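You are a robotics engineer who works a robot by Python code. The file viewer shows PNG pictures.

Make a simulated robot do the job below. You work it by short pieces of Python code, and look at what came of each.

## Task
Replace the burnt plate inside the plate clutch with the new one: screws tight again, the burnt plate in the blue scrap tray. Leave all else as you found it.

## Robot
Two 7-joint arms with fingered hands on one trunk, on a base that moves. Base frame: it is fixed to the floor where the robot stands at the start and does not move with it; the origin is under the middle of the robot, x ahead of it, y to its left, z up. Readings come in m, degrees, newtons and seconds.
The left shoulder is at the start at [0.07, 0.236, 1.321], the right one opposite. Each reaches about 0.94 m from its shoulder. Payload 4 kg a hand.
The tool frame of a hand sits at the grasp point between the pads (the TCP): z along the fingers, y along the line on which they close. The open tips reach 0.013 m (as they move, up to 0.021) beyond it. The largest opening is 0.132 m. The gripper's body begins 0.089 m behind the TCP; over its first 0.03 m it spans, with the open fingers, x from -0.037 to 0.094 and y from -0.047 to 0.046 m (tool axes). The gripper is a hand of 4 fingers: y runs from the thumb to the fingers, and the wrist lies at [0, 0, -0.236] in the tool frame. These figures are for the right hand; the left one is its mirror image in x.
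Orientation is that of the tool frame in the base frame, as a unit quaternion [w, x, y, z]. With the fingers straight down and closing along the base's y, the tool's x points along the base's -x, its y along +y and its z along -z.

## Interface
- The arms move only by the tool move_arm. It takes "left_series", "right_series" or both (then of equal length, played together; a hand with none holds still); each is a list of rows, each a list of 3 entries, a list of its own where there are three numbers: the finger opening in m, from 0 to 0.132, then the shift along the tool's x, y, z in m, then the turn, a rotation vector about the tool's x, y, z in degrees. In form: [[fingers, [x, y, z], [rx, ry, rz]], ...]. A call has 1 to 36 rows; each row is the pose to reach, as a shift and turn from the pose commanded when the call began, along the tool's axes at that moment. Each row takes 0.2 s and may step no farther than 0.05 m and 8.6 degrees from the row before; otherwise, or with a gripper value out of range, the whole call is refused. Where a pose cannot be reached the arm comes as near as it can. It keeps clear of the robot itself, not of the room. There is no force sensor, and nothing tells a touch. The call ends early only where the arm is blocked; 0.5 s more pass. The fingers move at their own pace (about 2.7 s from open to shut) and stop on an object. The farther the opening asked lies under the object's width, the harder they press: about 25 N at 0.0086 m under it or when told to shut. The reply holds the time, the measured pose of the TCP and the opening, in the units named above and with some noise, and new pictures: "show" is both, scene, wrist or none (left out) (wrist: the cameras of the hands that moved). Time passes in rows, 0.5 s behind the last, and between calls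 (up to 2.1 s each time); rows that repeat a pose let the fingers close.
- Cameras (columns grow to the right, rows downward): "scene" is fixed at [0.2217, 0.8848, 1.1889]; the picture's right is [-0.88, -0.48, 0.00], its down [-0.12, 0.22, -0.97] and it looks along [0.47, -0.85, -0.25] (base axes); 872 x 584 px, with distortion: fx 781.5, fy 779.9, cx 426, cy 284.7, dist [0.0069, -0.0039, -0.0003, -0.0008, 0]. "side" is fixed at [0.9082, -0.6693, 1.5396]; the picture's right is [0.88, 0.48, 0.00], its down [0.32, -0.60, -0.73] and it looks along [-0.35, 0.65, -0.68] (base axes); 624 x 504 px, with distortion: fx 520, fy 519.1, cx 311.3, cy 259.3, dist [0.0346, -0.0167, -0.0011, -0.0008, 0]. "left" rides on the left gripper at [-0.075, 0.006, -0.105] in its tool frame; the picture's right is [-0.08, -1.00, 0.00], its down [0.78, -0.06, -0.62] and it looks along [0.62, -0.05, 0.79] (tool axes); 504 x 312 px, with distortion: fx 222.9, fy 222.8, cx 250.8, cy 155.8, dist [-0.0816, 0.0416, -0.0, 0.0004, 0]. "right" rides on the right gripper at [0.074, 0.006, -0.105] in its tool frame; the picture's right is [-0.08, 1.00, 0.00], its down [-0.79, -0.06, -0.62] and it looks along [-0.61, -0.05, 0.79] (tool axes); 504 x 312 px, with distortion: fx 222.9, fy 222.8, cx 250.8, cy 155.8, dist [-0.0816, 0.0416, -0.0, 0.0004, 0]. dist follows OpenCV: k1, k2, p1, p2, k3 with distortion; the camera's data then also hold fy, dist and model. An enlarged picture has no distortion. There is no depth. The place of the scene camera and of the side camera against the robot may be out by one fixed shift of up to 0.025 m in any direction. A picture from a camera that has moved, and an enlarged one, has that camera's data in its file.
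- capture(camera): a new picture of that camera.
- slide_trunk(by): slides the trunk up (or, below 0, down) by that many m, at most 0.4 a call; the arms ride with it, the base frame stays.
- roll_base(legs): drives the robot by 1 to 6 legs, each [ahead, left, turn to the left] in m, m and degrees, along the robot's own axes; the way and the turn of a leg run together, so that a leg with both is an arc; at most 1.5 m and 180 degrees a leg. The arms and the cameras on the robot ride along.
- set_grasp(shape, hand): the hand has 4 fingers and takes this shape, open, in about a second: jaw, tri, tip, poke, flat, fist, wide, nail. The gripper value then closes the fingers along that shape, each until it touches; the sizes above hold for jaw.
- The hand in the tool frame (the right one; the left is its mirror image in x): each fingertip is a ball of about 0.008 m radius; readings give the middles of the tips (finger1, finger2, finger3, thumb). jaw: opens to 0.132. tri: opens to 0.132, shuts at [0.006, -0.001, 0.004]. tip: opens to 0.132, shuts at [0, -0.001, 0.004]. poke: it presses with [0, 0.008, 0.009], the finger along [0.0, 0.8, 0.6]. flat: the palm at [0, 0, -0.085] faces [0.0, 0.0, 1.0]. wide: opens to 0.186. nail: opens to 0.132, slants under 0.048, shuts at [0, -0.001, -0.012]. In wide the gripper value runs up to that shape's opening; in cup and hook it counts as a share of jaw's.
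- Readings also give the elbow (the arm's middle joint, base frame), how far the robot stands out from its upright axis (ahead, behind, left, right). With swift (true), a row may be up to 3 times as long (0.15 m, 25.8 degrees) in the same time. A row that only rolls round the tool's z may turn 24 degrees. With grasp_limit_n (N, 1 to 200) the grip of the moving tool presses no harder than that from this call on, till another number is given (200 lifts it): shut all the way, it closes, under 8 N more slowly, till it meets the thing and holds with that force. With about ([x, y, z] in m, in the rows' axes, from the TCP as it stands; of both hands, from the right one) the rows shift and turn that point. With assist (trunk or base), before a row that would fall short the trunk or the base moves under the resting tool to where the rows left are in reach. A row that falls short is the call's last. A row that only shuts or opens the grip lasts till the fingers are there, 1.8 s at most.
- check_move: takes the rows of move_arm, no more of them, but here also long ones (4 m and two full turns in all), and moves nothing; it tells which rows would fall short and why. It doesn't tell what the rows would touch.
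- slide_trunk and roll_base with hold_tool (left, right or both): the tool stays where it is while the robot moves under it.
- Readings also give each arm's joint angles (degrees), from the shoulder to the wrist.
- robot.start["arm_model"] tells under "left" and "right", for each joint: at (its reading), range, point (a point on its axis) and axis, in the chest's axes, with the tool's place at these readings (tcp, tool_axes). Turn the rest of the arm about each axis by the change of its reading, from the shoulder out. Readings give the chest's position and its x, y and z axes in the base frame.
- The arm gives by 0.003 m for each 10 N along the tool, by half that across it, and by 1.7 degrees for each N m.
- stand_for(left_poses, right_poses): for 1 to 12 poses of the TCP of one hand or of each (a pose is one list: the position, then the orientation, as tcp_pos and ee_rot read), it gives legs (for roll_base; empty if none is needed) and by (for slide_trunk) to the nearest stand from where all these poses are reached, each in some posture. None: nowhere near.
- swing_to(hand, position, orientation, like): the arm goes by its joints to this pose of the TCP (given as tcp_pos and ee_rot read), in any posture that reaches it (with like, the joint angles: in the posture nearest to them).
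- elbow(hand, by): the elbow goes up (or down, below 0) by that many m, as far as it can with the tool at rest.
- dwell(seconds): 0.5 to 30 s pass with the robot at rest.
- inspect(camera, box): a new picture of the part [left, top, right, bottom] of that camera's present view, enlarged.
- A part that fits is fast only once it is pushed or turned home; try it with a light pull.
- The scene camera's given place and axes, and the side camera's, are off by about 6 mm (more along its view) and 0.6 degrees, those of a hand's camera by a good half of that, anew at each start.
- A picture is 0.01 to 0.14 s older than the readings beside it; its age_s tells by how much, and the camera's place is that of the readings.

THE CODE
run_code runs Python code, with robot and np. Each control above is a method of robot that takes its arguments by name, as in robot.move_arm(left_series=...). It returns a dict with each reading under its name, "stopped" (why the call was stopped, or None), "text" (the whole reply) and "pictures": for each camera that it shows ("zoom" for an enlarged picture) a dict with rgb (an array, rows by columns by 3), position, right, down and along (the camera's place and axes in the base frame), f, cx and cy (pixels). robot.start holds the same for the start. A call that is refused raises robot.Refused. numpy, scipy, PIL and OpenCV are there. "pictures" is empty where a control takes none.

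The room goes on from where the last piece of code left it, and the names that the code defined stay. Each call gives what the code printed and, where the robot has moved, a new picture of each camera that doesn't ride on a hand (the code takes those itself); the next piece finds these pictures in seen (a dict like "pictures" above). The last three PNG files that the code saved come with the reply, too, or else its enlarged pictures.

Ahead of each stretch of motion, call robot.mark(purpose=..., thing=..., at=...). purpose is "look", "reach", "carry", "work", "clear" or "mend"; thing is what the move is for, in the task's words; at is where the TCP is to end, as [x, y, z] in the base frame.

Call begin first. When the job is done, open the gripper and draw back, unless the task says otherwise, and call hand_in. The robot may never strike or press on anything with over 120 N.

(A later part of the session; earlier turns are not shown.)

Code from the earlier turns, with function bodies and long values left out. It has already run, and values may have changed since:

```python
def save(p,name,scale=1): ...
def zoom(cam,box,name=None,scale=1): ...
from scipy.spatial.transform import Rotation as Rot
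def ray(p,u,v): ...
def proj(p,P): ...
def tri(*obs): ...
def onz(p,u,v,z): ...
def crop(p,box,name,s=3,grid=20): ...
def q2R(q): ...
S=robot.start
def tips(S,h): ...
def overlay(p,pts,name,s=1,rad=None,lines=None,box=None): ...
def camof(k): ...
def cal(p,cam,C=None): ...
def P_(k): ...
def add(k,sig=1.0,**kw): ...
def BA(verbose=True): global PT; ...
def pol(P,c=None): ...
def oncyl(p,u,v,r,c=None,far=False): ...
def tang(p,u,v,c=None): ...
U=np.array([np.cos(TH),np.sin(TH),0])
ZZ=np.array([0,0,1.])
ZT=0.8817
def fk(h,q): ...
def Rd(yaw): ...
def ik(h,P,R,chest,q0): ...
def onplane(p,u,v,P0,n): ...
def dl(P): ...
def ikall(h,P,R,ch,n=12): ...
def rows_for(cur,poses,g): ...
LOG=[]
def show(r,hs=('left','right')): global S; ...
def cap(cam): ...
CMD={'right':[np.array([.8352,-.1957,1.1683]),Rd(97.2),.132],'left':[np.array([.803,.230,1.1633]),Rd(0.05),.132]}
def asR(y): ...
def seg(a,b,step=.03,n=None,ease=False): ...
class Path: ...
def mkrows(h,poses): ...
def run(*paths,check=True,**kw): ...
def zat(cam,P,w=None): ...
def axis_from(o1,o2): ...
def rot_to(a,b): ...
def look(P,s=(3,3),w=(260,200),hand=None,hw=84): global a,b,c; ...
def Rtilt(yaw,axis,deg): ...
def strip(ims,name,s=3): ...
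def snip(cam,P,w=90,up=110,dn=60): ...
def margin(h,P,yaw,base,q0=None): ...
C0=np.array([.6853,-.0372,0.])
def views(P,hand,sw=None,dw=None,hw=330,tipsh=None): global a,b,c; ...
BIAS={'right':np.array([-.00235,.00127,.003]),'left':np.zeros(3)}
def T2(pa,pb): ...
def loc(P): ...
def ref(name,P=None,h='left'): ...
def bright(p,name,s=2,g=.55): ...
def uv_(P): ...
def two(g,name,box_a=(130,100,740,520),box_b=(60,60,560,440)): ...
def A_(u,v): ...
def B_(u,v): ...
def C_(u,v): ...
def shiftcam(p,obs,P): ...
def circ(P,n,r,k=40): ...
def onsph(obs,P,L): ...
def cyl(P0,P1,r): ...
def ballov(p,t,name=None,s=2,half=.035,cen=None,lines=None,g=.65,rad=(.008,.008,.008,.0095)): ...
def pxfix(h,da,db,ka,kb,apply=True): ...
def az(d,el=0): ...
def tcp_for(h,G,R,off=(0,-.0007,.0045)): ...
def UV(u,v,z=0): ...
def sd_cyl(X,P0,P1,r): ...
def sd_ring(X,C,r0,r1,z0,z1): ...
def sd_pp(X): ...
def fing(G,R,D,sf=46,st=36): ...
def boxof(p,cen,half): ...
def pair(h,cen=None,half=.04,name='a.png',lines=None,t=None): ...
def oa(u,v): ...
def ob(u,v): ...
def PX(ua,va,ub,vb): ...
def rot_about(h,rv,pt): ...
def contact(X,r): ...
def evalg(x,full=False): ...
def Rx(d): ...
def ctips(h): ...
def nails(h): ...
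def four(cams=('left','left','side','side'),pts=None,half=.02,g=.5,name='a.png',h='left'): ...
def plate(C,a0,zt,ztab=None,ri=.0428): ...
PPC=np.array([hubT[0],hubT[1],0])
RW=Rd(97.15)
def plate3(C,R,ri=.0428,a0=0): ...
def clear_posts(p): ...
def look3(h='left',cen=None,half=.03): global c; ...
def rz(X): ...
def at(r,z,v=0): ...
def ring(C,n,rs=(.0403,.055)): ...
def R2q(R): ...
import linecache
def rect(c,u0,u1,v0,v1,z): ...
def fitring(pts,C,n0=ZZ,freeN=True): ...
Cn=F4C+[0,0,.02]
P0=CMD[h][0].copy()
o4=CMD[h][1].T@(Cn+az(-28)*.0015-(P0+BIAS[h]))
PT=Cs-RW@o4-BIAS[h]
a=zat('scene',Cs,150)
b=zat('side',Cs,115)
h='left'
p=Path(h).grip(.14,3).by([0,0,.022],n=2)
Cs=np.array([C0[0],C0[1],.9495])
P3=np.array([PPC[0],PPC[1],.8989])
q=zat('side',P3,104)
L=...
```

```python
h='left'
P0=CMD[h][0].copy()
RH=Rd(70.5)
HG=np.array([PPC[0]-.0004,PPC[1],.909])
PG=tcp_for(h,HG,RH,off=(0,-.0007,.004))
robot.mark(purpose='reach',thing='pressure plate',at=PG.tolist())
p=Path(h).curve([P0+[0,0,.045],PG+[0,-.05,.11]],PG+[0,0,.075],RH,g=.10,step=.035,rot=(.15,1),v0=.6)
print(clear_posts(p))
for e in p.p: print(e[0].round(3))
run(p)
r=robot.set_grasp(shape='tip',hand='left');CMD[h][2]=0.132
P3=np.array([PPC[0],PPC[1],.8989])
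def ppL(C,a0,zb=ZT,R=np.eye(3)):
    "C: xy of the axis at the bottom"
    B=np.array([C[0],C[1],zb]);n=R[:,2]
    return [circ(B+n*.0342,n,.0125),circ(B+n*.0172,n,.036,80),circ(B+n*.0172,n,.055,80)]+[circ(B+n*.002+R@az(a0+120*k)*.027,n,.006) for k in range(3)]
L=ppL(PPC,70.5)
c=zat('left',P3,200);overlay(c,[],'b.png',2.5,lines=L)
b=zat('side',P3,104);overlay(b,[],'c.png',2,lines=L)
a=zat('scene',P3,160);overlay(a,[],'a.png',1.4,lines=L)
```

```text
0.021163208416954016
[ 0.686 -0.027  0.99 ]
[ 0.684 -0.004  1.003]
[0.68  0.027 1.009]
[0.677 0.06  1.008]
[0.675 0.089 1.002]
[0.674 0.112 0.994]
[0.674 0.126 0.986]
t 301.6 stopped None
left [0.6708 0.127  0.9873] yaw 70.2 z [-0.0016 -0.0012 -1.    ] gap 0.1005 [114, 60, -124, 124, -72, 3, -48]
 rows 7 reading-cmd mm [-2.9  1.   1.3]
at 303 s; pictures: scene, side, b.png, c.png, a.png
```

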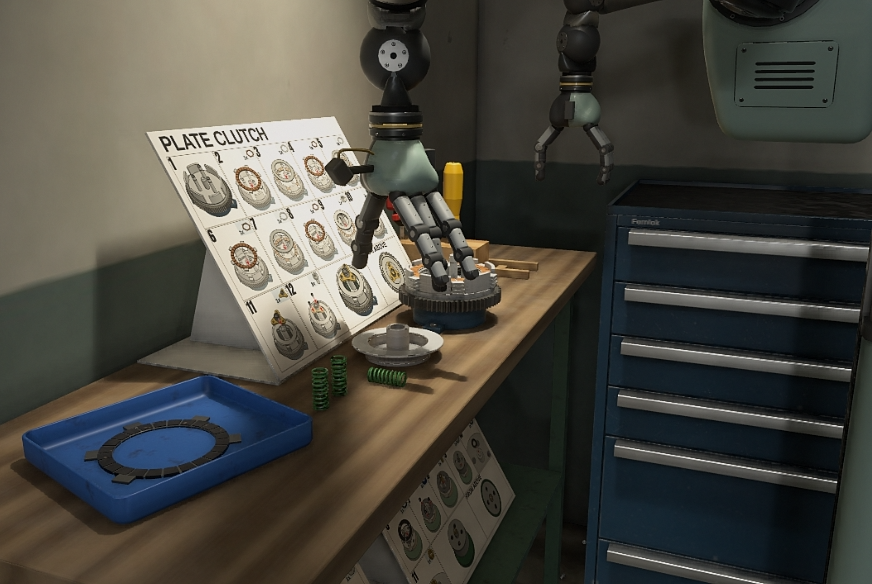

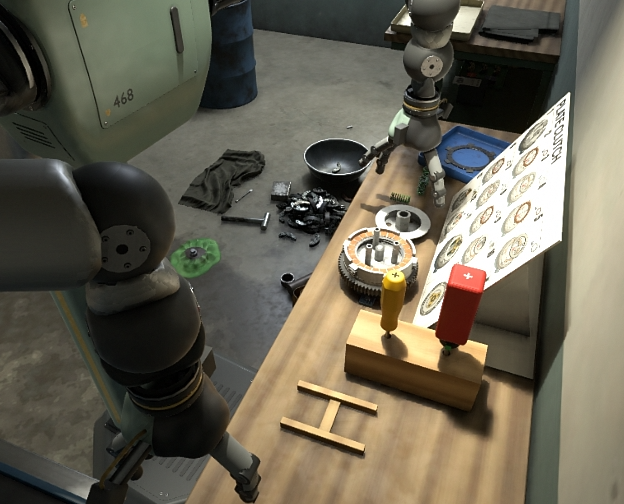

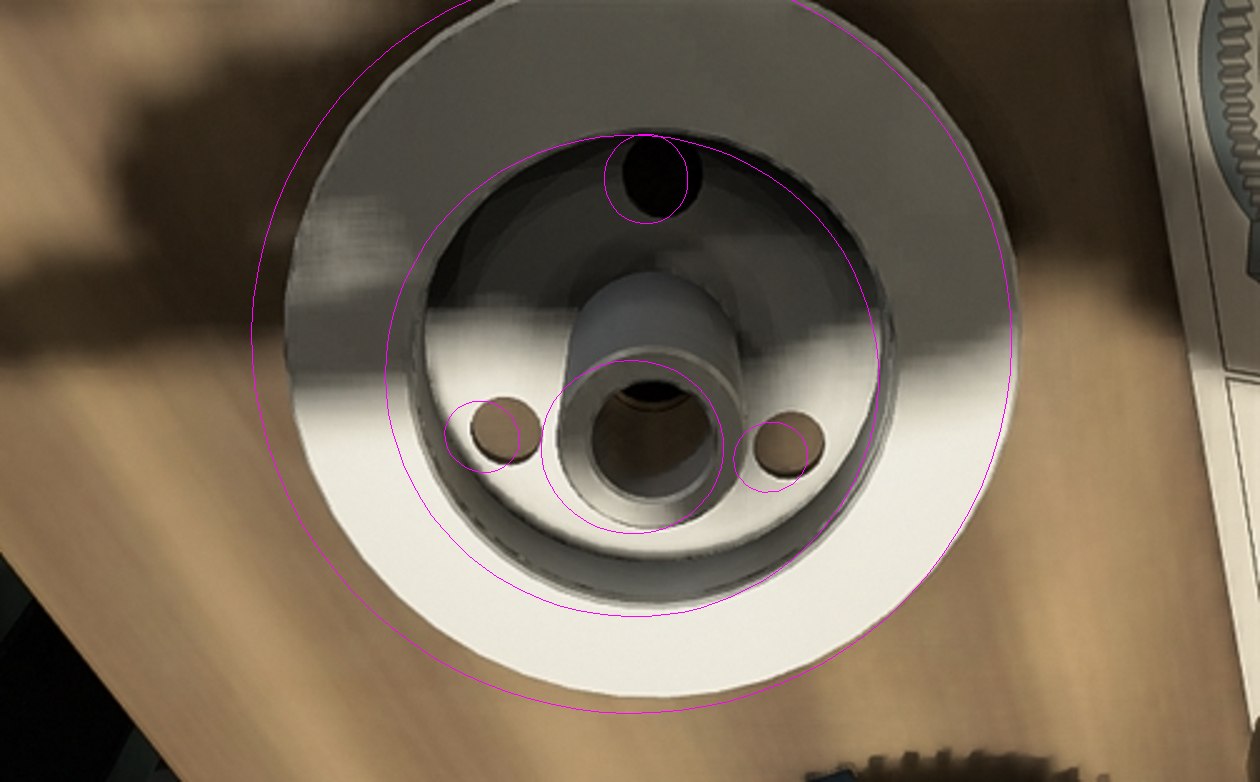

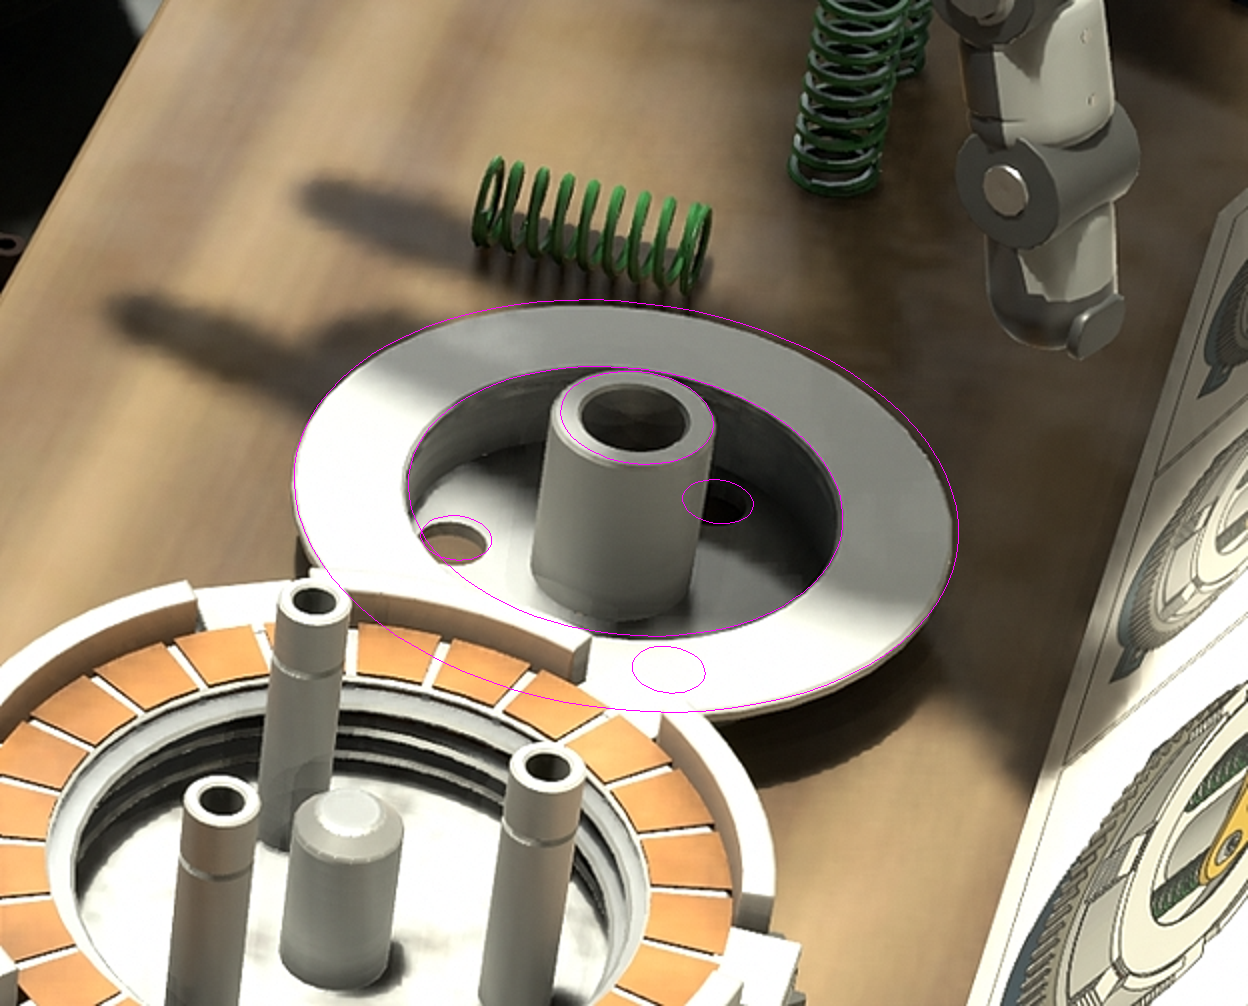

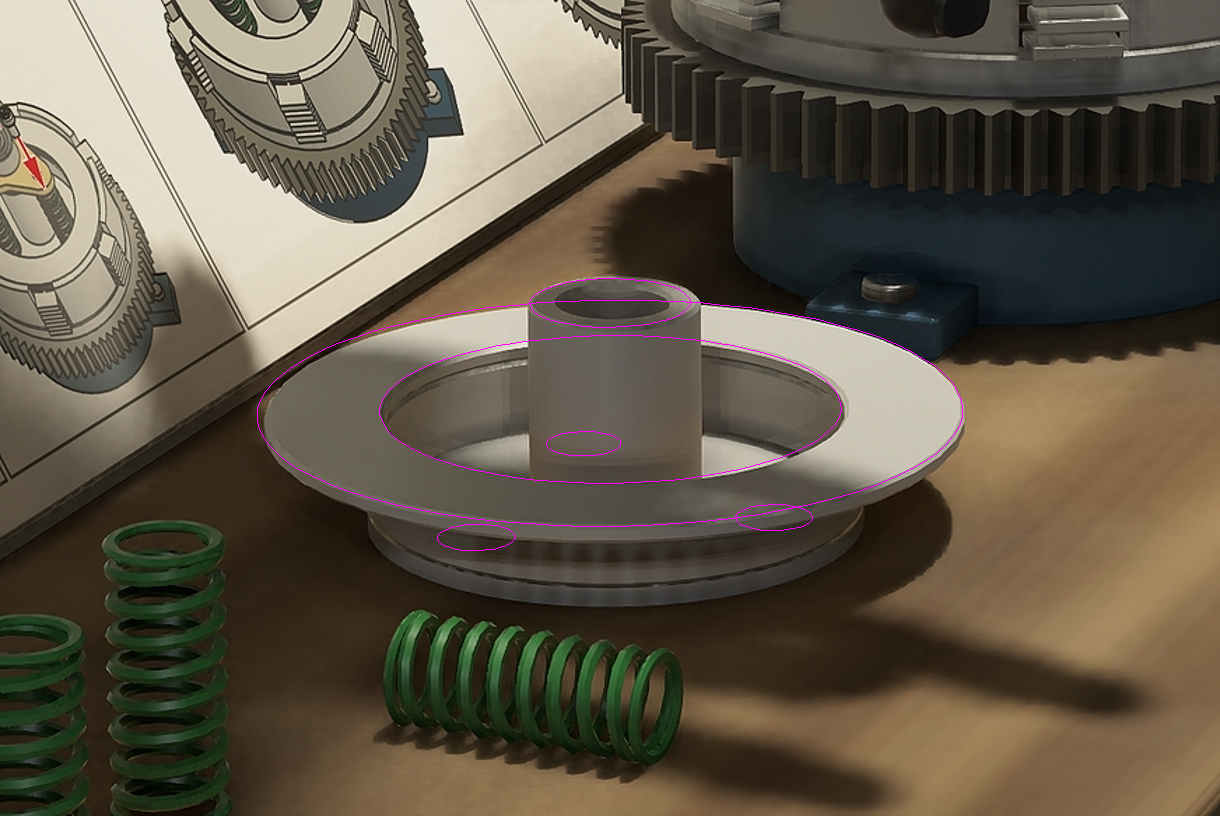

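```python
h='left'
PPC2=np.array([PPC[0]-.0004,PPC[1]-.0003,0]);HOLEAZ=71.3
RH=Rd(73.3)
HG=PPC2+[0,0,.909]
PG=tcp_for(h,HG,RH,off=(0,-.0007,.004))
p=Path(h).to(PG+[0,0,.03],RH,g=.038,n=7).to(PG,n=4).wait(1)
run(p,grasp_limit_n=10)
L=ppL(PPC2,HOLEAZ)+[np.array([HG-az(163.3)*.04,HG+az(163.3)*.04])]
pair(h,cen=HG,half=.045,lines=L);t=ctips(h)
print(S['left_fingertips'],((t-HG)@RH*1000).round(1))
c=zat('left',HG,170);overlay(c,[],'b.png',2.2,lines=[])
```

```text
t 306.0 stopped None
left [0.6713 0.1249 0.9134] yaw 73.1 z [-0.0036  0.0048 -1.    ] gap 0.0386 [102, 58, -124, 120, -66, -6, -48]
 rows 12 reading-cmd mm [-2.4 -0.8  2.4]
[[-0.0233, 0.1034, -0.0118], [-0.0003, 0.0264, 0.0046], [0.0234, 0.0984, -0.0095], [0.0002, -0.0297, 0.0029]] [[-23.3 104.1 -15.8]
 [ -0.3  27.1   0.6]
 [ 23.4  99.1 -13.5]
 [  0.2 -29.   -1.1]]
at 306 s; pictures: scene, side, a.png, b.png
```

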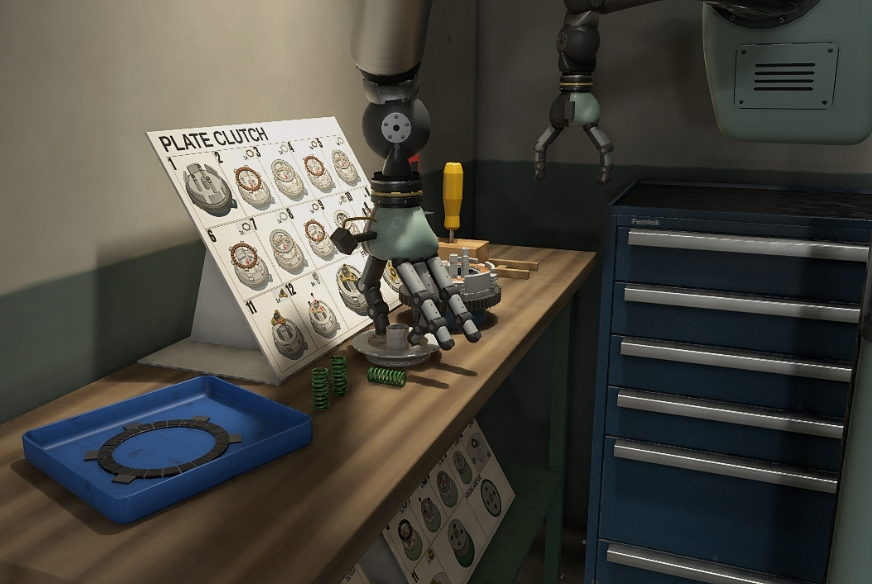

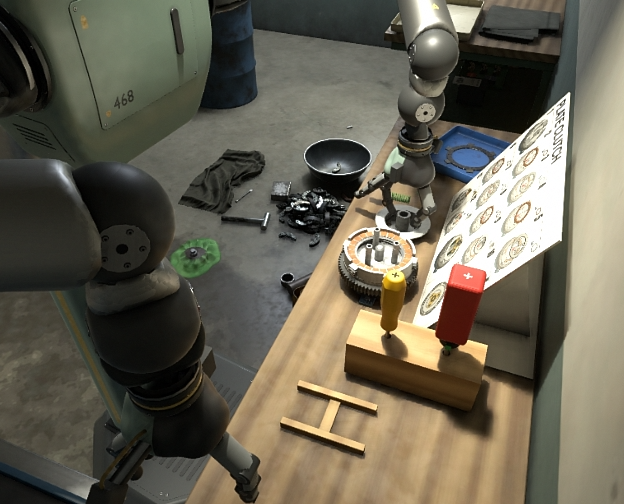

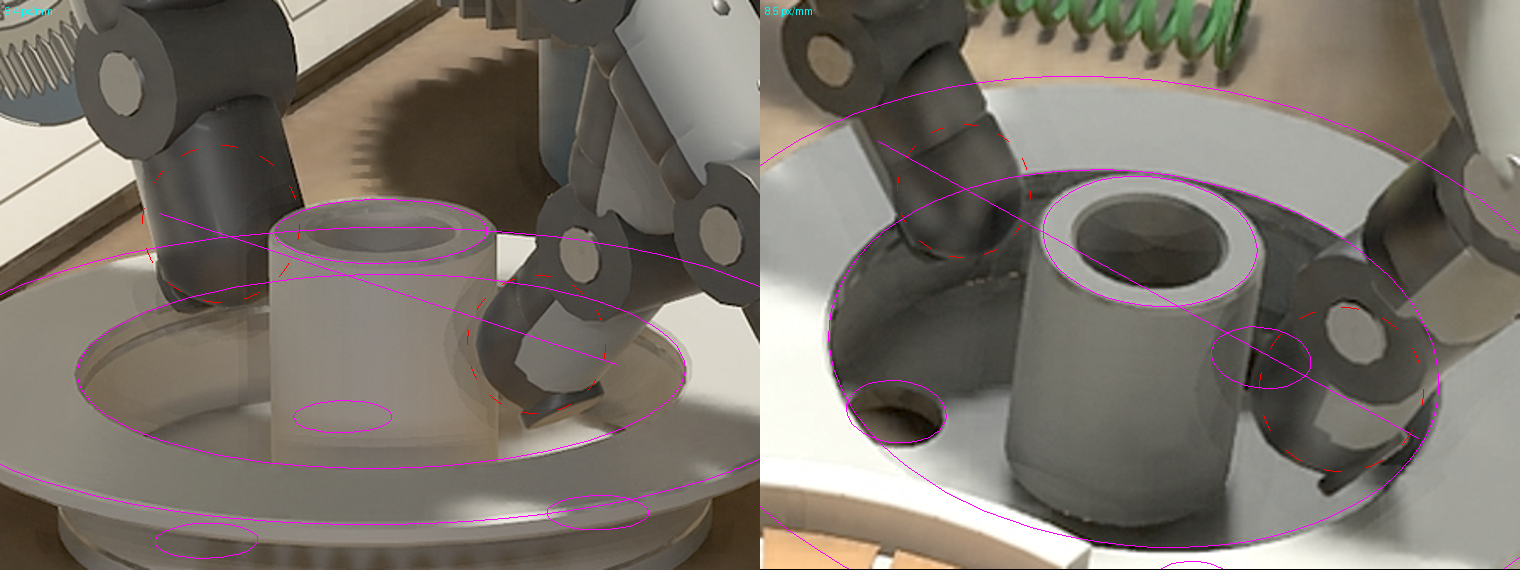

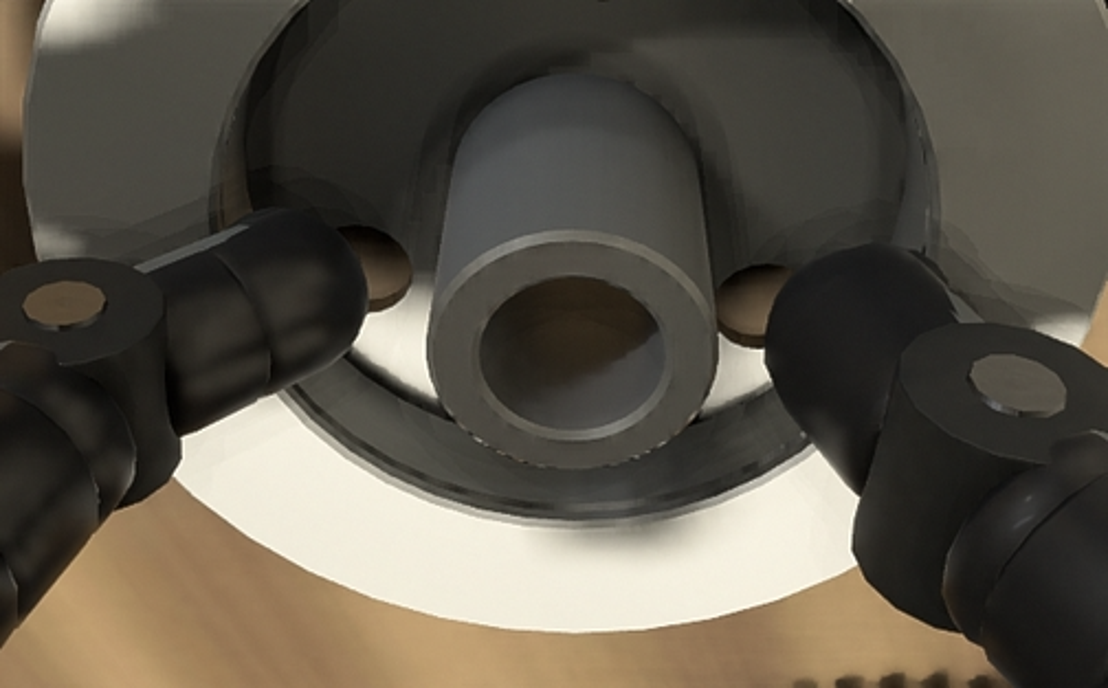

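```python
h='left'
p=Path(h).grip(.014,5)
run(p,grasp_limit_n=11)
print(S['left_fingertips'])
P0=CMD[h][0].copy()
RT=Rd(73.3+127.15-HOLEAZ)
HT=np.array([C0[0],C0[1],.9805+.909-ZT])
PT=tcp_for(h,HT,RT,off=(0,-.0007,.004))
robot.mark(purpose='carry',thing='pressure plate back onto the posts',at=(PT-[0,0,.045]).tolist())
p=Path(h).by([0,0,.004],n=1).by([0,0,.014],n=1).curve([P0+[0,0,.135],PT+[0,.03,.035]],PT+[0,0,.006],RT,step=.028,rot=(.05,.95),v0=.7,v1=.3).to(PT,n=2)
for e in p.p: print(round(e[0][2]-P0[2]+ZT,3),round(np.linalg.norm((e[0]-PT)[:2]),3))
run(p)
print(S['left_fingertips'])
L=ppL(C0,7.15,.9805)
c=zat('left',C0+[0,0,.985],170);overlay(c,[],'b.png',2.4,lines=[])
pair(h,cen=C0+[0,0,.99],half=.065,lines=L)
```

```text
t 308.1 stopped None
left [0.6713 0.1249 0.9131] yaw 73.1 z [-0.0036  0.0048 -1.    ] gap 0.0238 [102, 58, -124, 120, -66, -6, -48]
 rows 5 reading-cmd mm [-2.4 -0.8  2.1]
[[-0.0229, 0.0837, 0.0024], [0.0009, 0.0177, 0.0036], [0.0224, 0.0848, 0.001], [-0.0002, -0.02, 0.0038]]
0.886 0.162
0.9 0.162
0.916 0.161
0.936 0.157
0.958 0.147
0.977 0.131
0.991 0.11
1.0 0.085
1.003 0.061
1.002 0.039
0.998 0.021
0.992 0.007
0.986 0.0
0.983 0.0
0.98 0.0
t 312.2 stopped None
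left [ 0.6836 -0.0356  1.0113] yaw 128.8 z [-0.0027  0.0035 -1.    ] gap 0.0237 [111, 33, -115, 122, -70, 8, 35]
 rows 15 reading-cmd mm [-3.6  0.2  1.5]
[[-0.0225, 0.0779, 0.0044], [0.0009, 0.0177, 0.0036], [0.0228, 0.0786, 0.0033], [-0.0002, -0.02, 0.0038]]
at 312 s; pictures: scene, side, b.png, a.png
```

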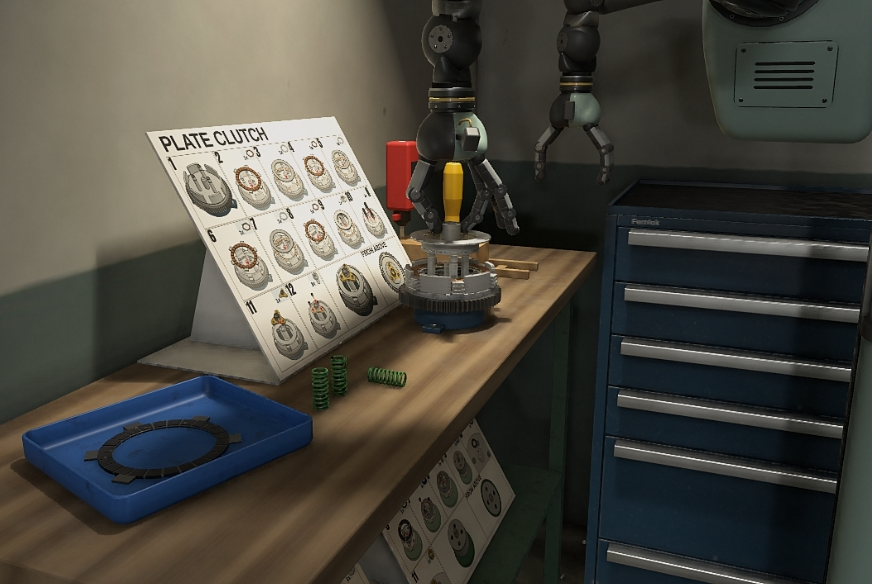

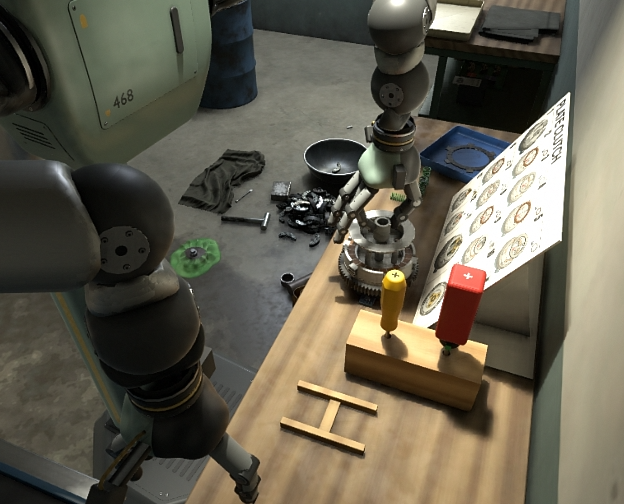

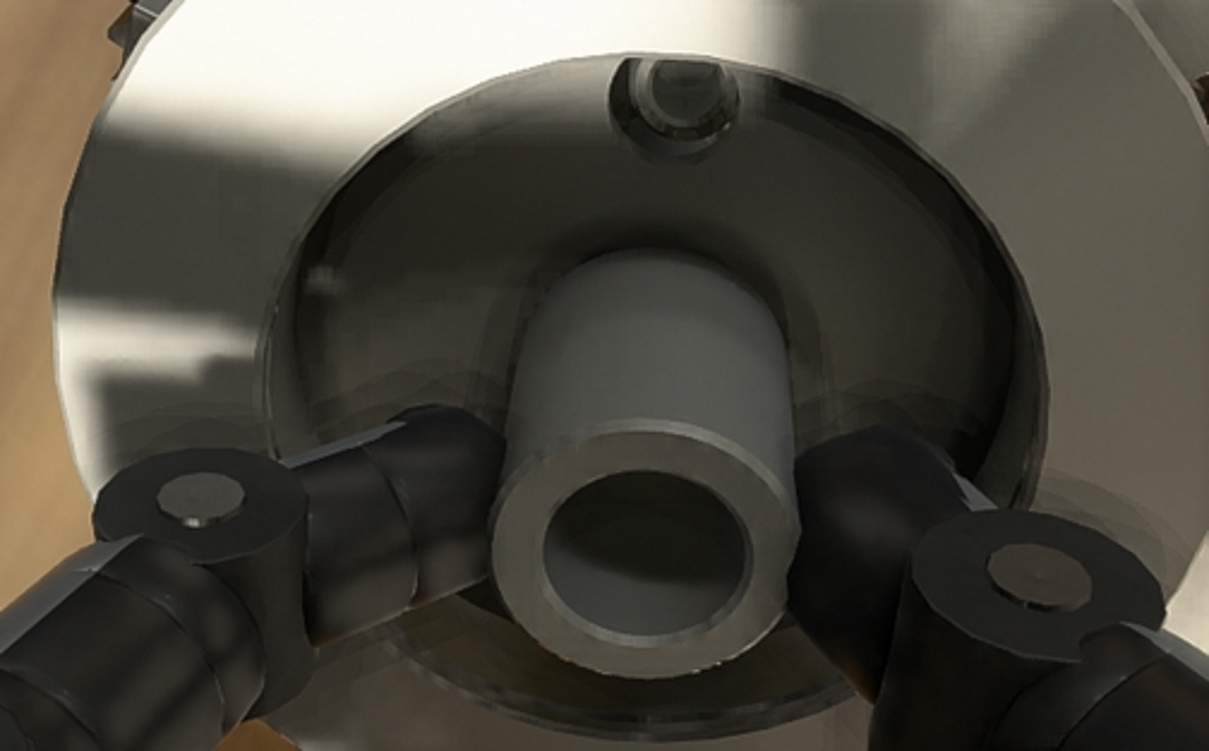

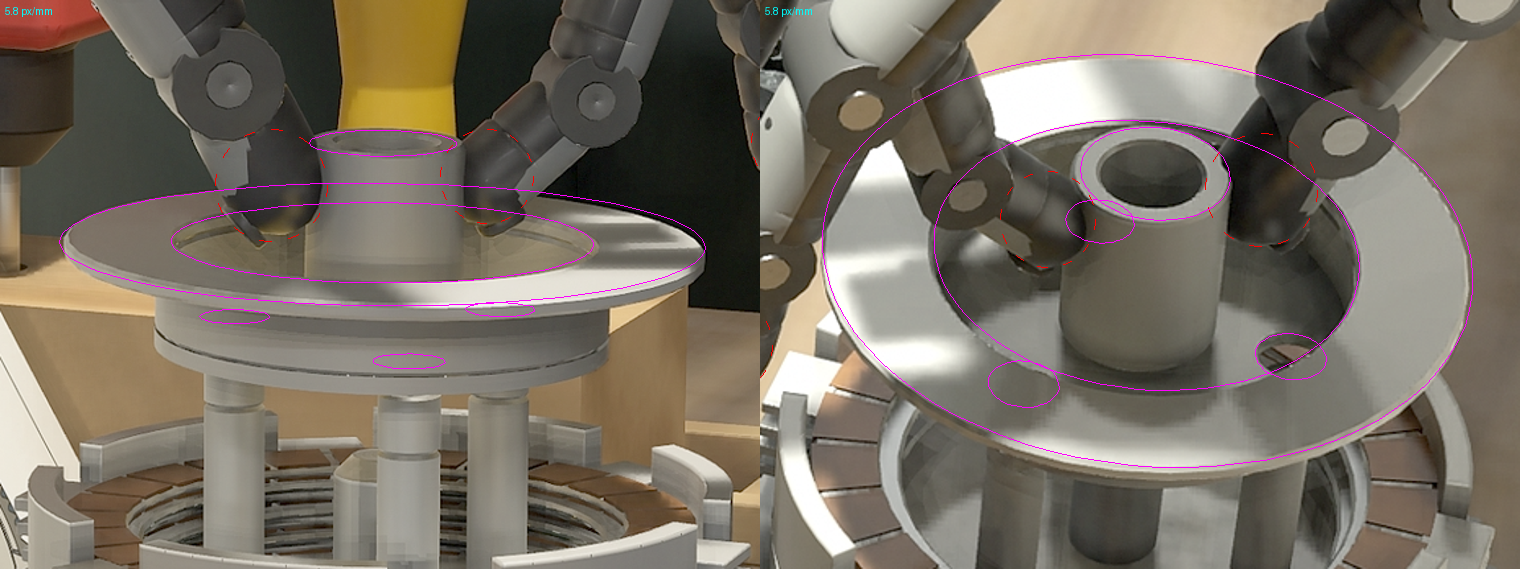

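```python
h='left'
P,R=rot_about(h,[0,0,np.radians(-.8)],HT)
P=P+az(30)*.0005-az(129)*.0003
p=Path(h).to(P+[0,0,-.001],R,n=1).by([0,0,-.005],n=3).by([0,0,-.007],n=2)
run(p)
L=ppL(C0,7.15,.9675)
pair(h,cen=C0+[0,0,.98],half=.065,lines=L)
```

```text
t 313.9 stopped None
left [ 0.6854 -0.0361  0.9978] yaw 128.2 z [-0.0045 -0.0001 -1.    ] gap 0.0238 [110, 33, -116, 122, -69, 7, 34]
 rows 6 reading-cmd mm [-2.4 -0.3  1. ]
at 314 s; pictures: scene, side, a.png
```

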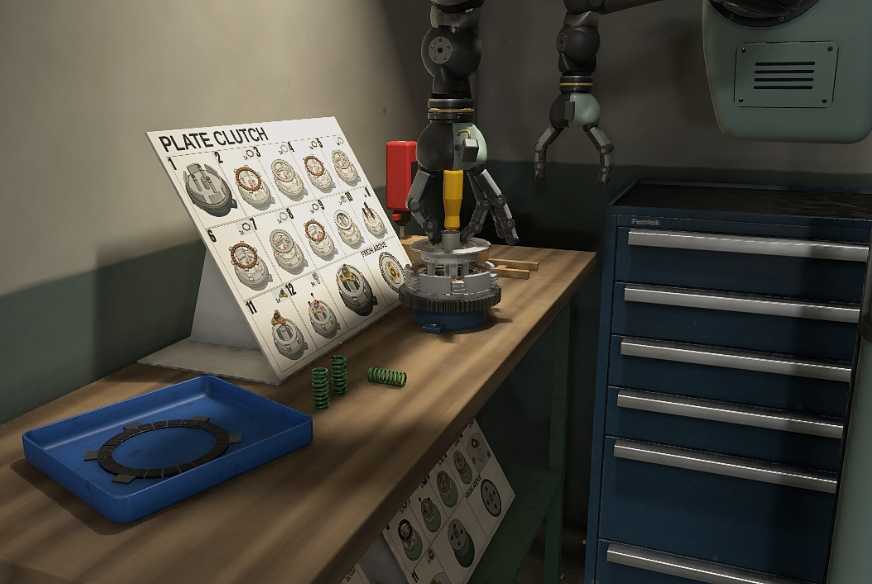

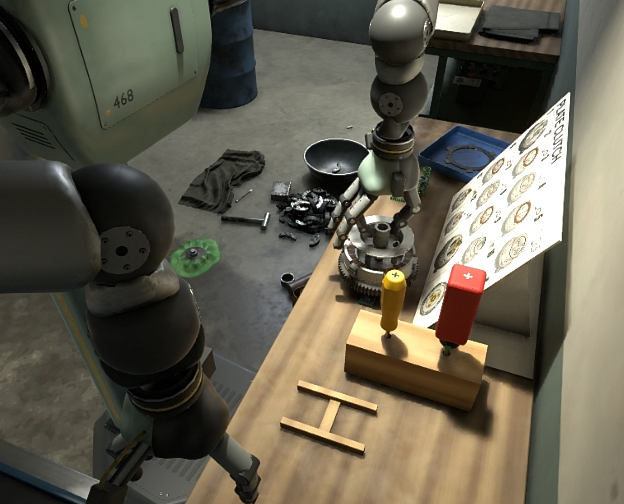

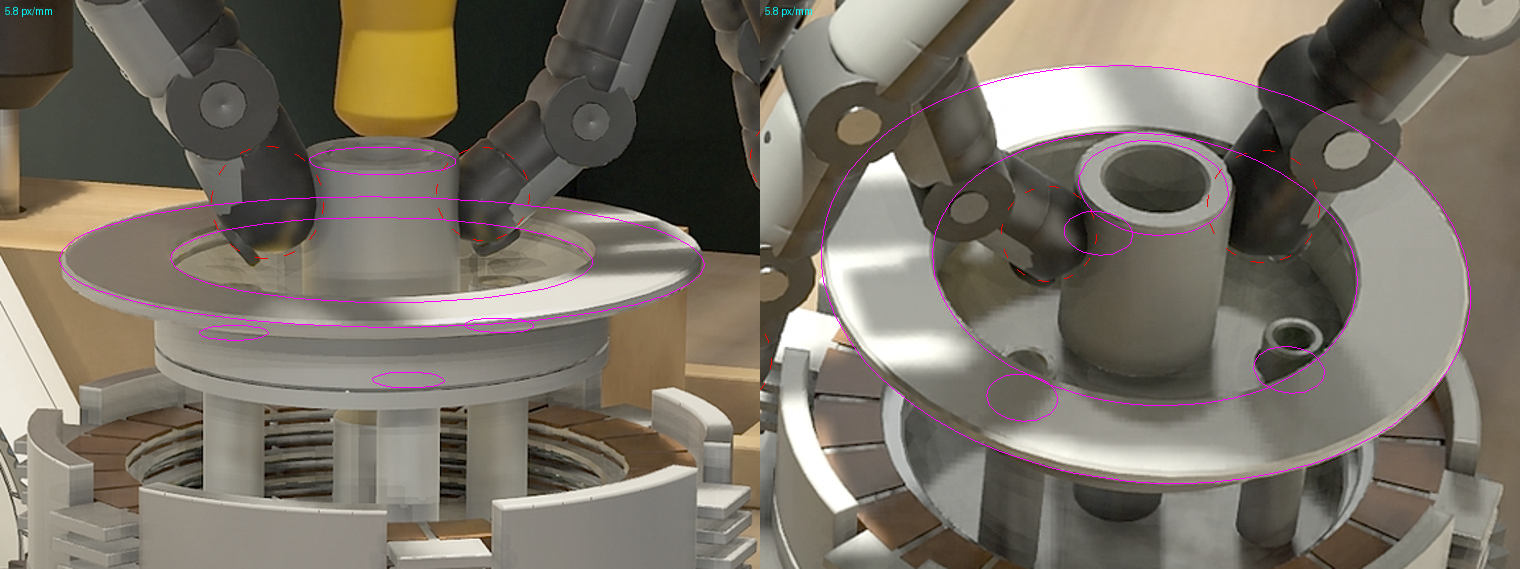

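```python
h='left'
p=Path(h).by([0,0,-.026],n=5).by([0,0,-.0075],n=3)
run(p)
L=ppL(C0,7.15,.9348)
pair(h,cen=C0+[0,0,.96],half=.065,lines=L,name='b.png')
robot.mark(purpose='clear',thing='pressure plate',at=(CMD[h][0]+[0,0,.035]).tolist())
p=Path(h).grip(.031,3).by([0,0,.008],n=1).by([0,0,.026],n=2)
run(p)
pair(h,cen=C0+[0,0,.96],half=.07,lines=L)
```

```text
t 315.8 stopped None
left [ 0.6859 -0.0351  0.9693] yaw 128.2 z [-0.0027 -0.0009 -1.    ] gap 0.0245 [106, 32, -117, 120, -67, 3, 33]
 rows 8 reading-cmd mm [-1.9  0.7  6. ]
t 317.9 stopped None
left [ 0.6844 -0.0366  1.0003] yaw 128.4 z [-0.0009  0.0027 -1.    ] gap 0.0309 [110, 33, -116, 122, -69, 7, 34]
 rows 6 reading-cmd mm [-3.4 -0.8  3. ]
at 318 s; pictures: scene, side, b.png, a.png
```

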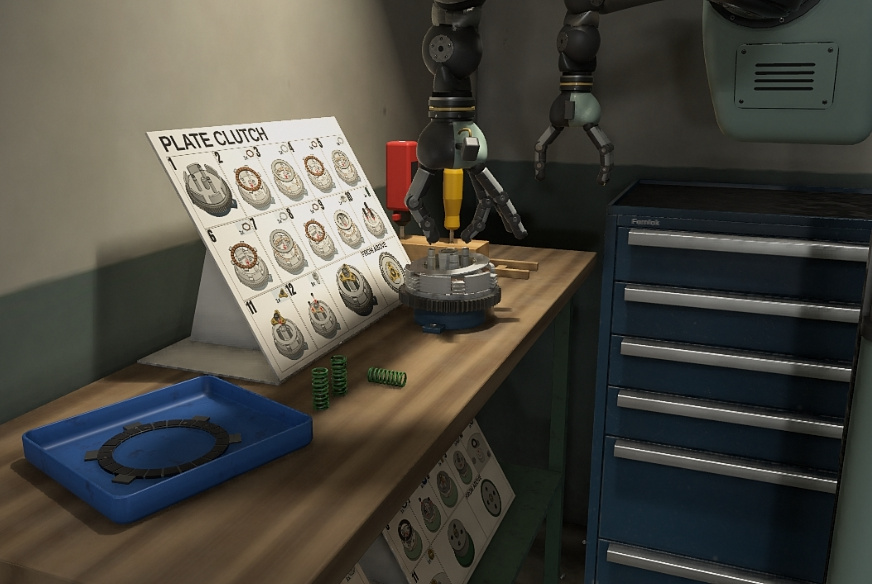

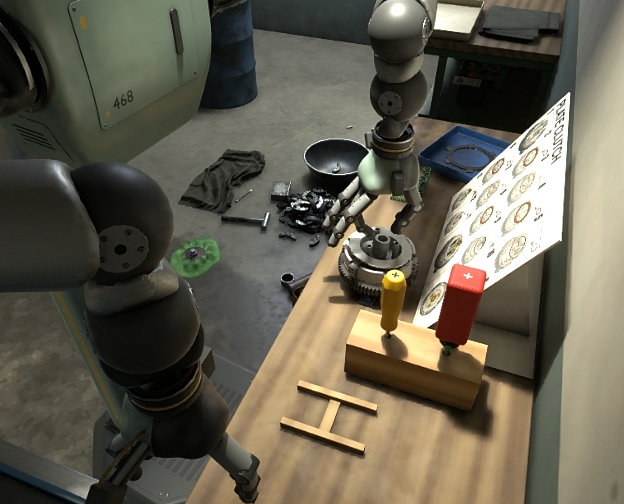

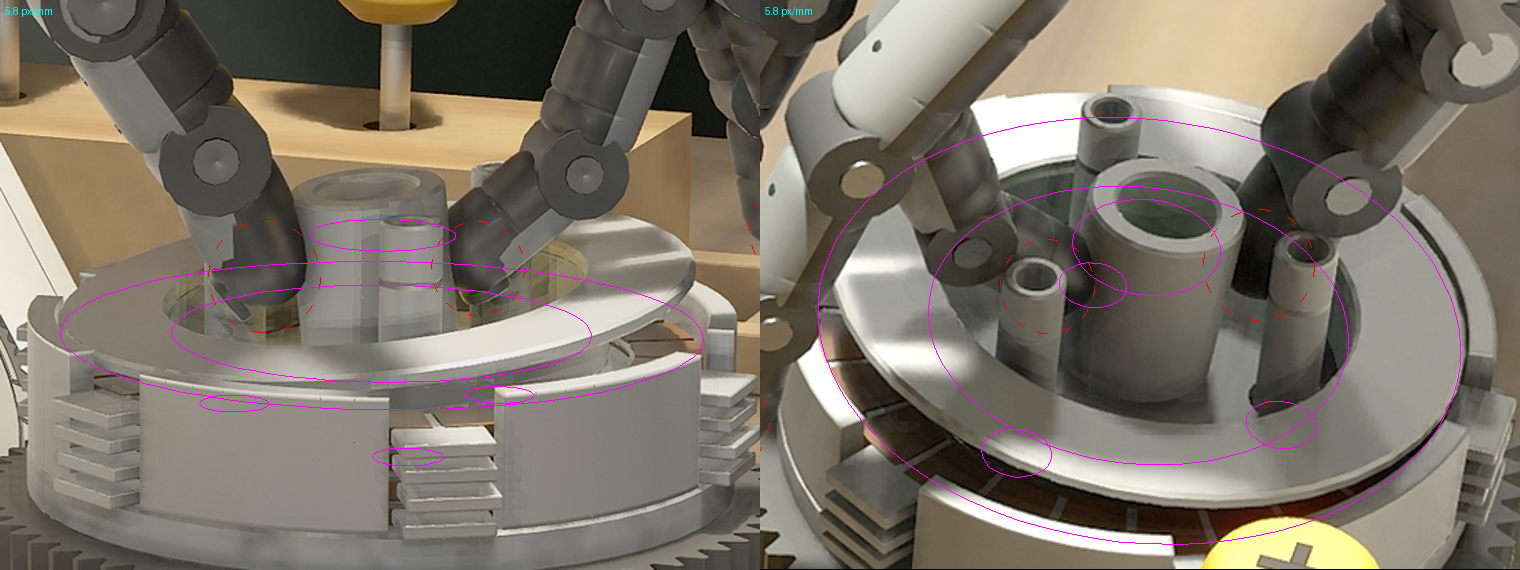

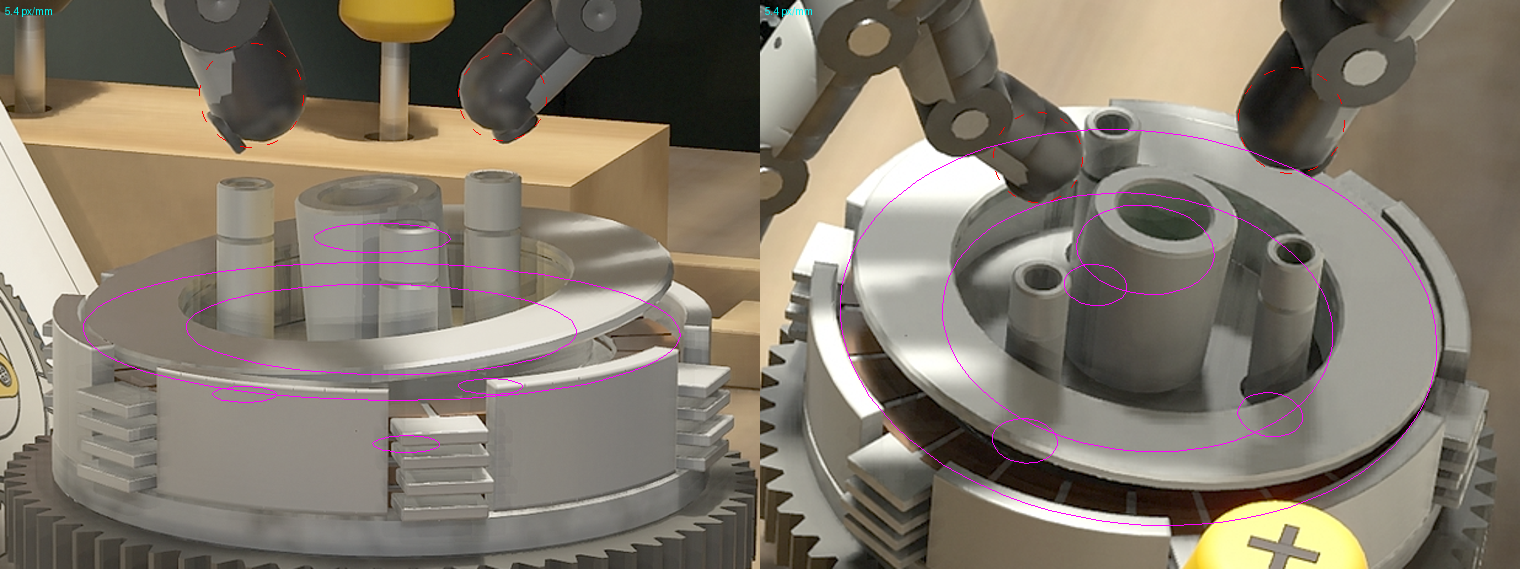

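```python
pts=[(oa(78,305),.0545),(oa(672,262),.0545),(oa(400,372),.0545),(oa(540,205),.0545),(oa(180,300),.036),(oa(573,268),.036),(oa(400,341),.036),
     (ob(853,265),.0545),(ob(1440,320),.0545),(ob(1180,478),.0545),(ob(1100,104),.0545),(ob(951,250),.036),(ob(1345,290),.036),(ob(1180,407),.036)]
Cf,nf=fitring(pts,np.array([C0[0],C0[1],.96]))
Rf=Rot.from_rotvec(np.cross(ZZ,nf)).as_matrix();Bf=Cf-nf*.0172
print('bottom centre',rz(Bf),'tilt',np.degrees(np.arccos(nf[2])),'high side az',np.degrees(np.arctan2(-nf[1],-nf[0]))%360)
L=[circ(Bf,nf,.039,100),circ(C0+[0,0,.9462],ZZ,.0398,100),circ(C0+[0,0,.9495],ZZ,.0428,100)]
a1=zat('scene',C0+az(190)*.03+[0,0,.95],100);bright(a1,'b.png',1.8,.6);overlay(a1,[],'a.png',1.8,lines=L)
b1=zat('side',C0+az(250)*.04+[0,0,.95],80);bright(b1,'c.png',2.3,.55)
```

```text
dU 0.7 dV 1.2 dz 0.3  n.U 3.4 deg n.V 4.8 deg res [-0.7 -0.  -0.3 -0.5 -0.2 -0.4 -0.3 -0.1  0.2 -0.9 -0.5 -0.4 -1.2 -0.1]
bottom centre [[  0.3087  -0.2891 943.2393]] tilt 5.901607356074489 high side az 242.29358348455435
at 318 s; pictures: b.png, a.png, c.png
```

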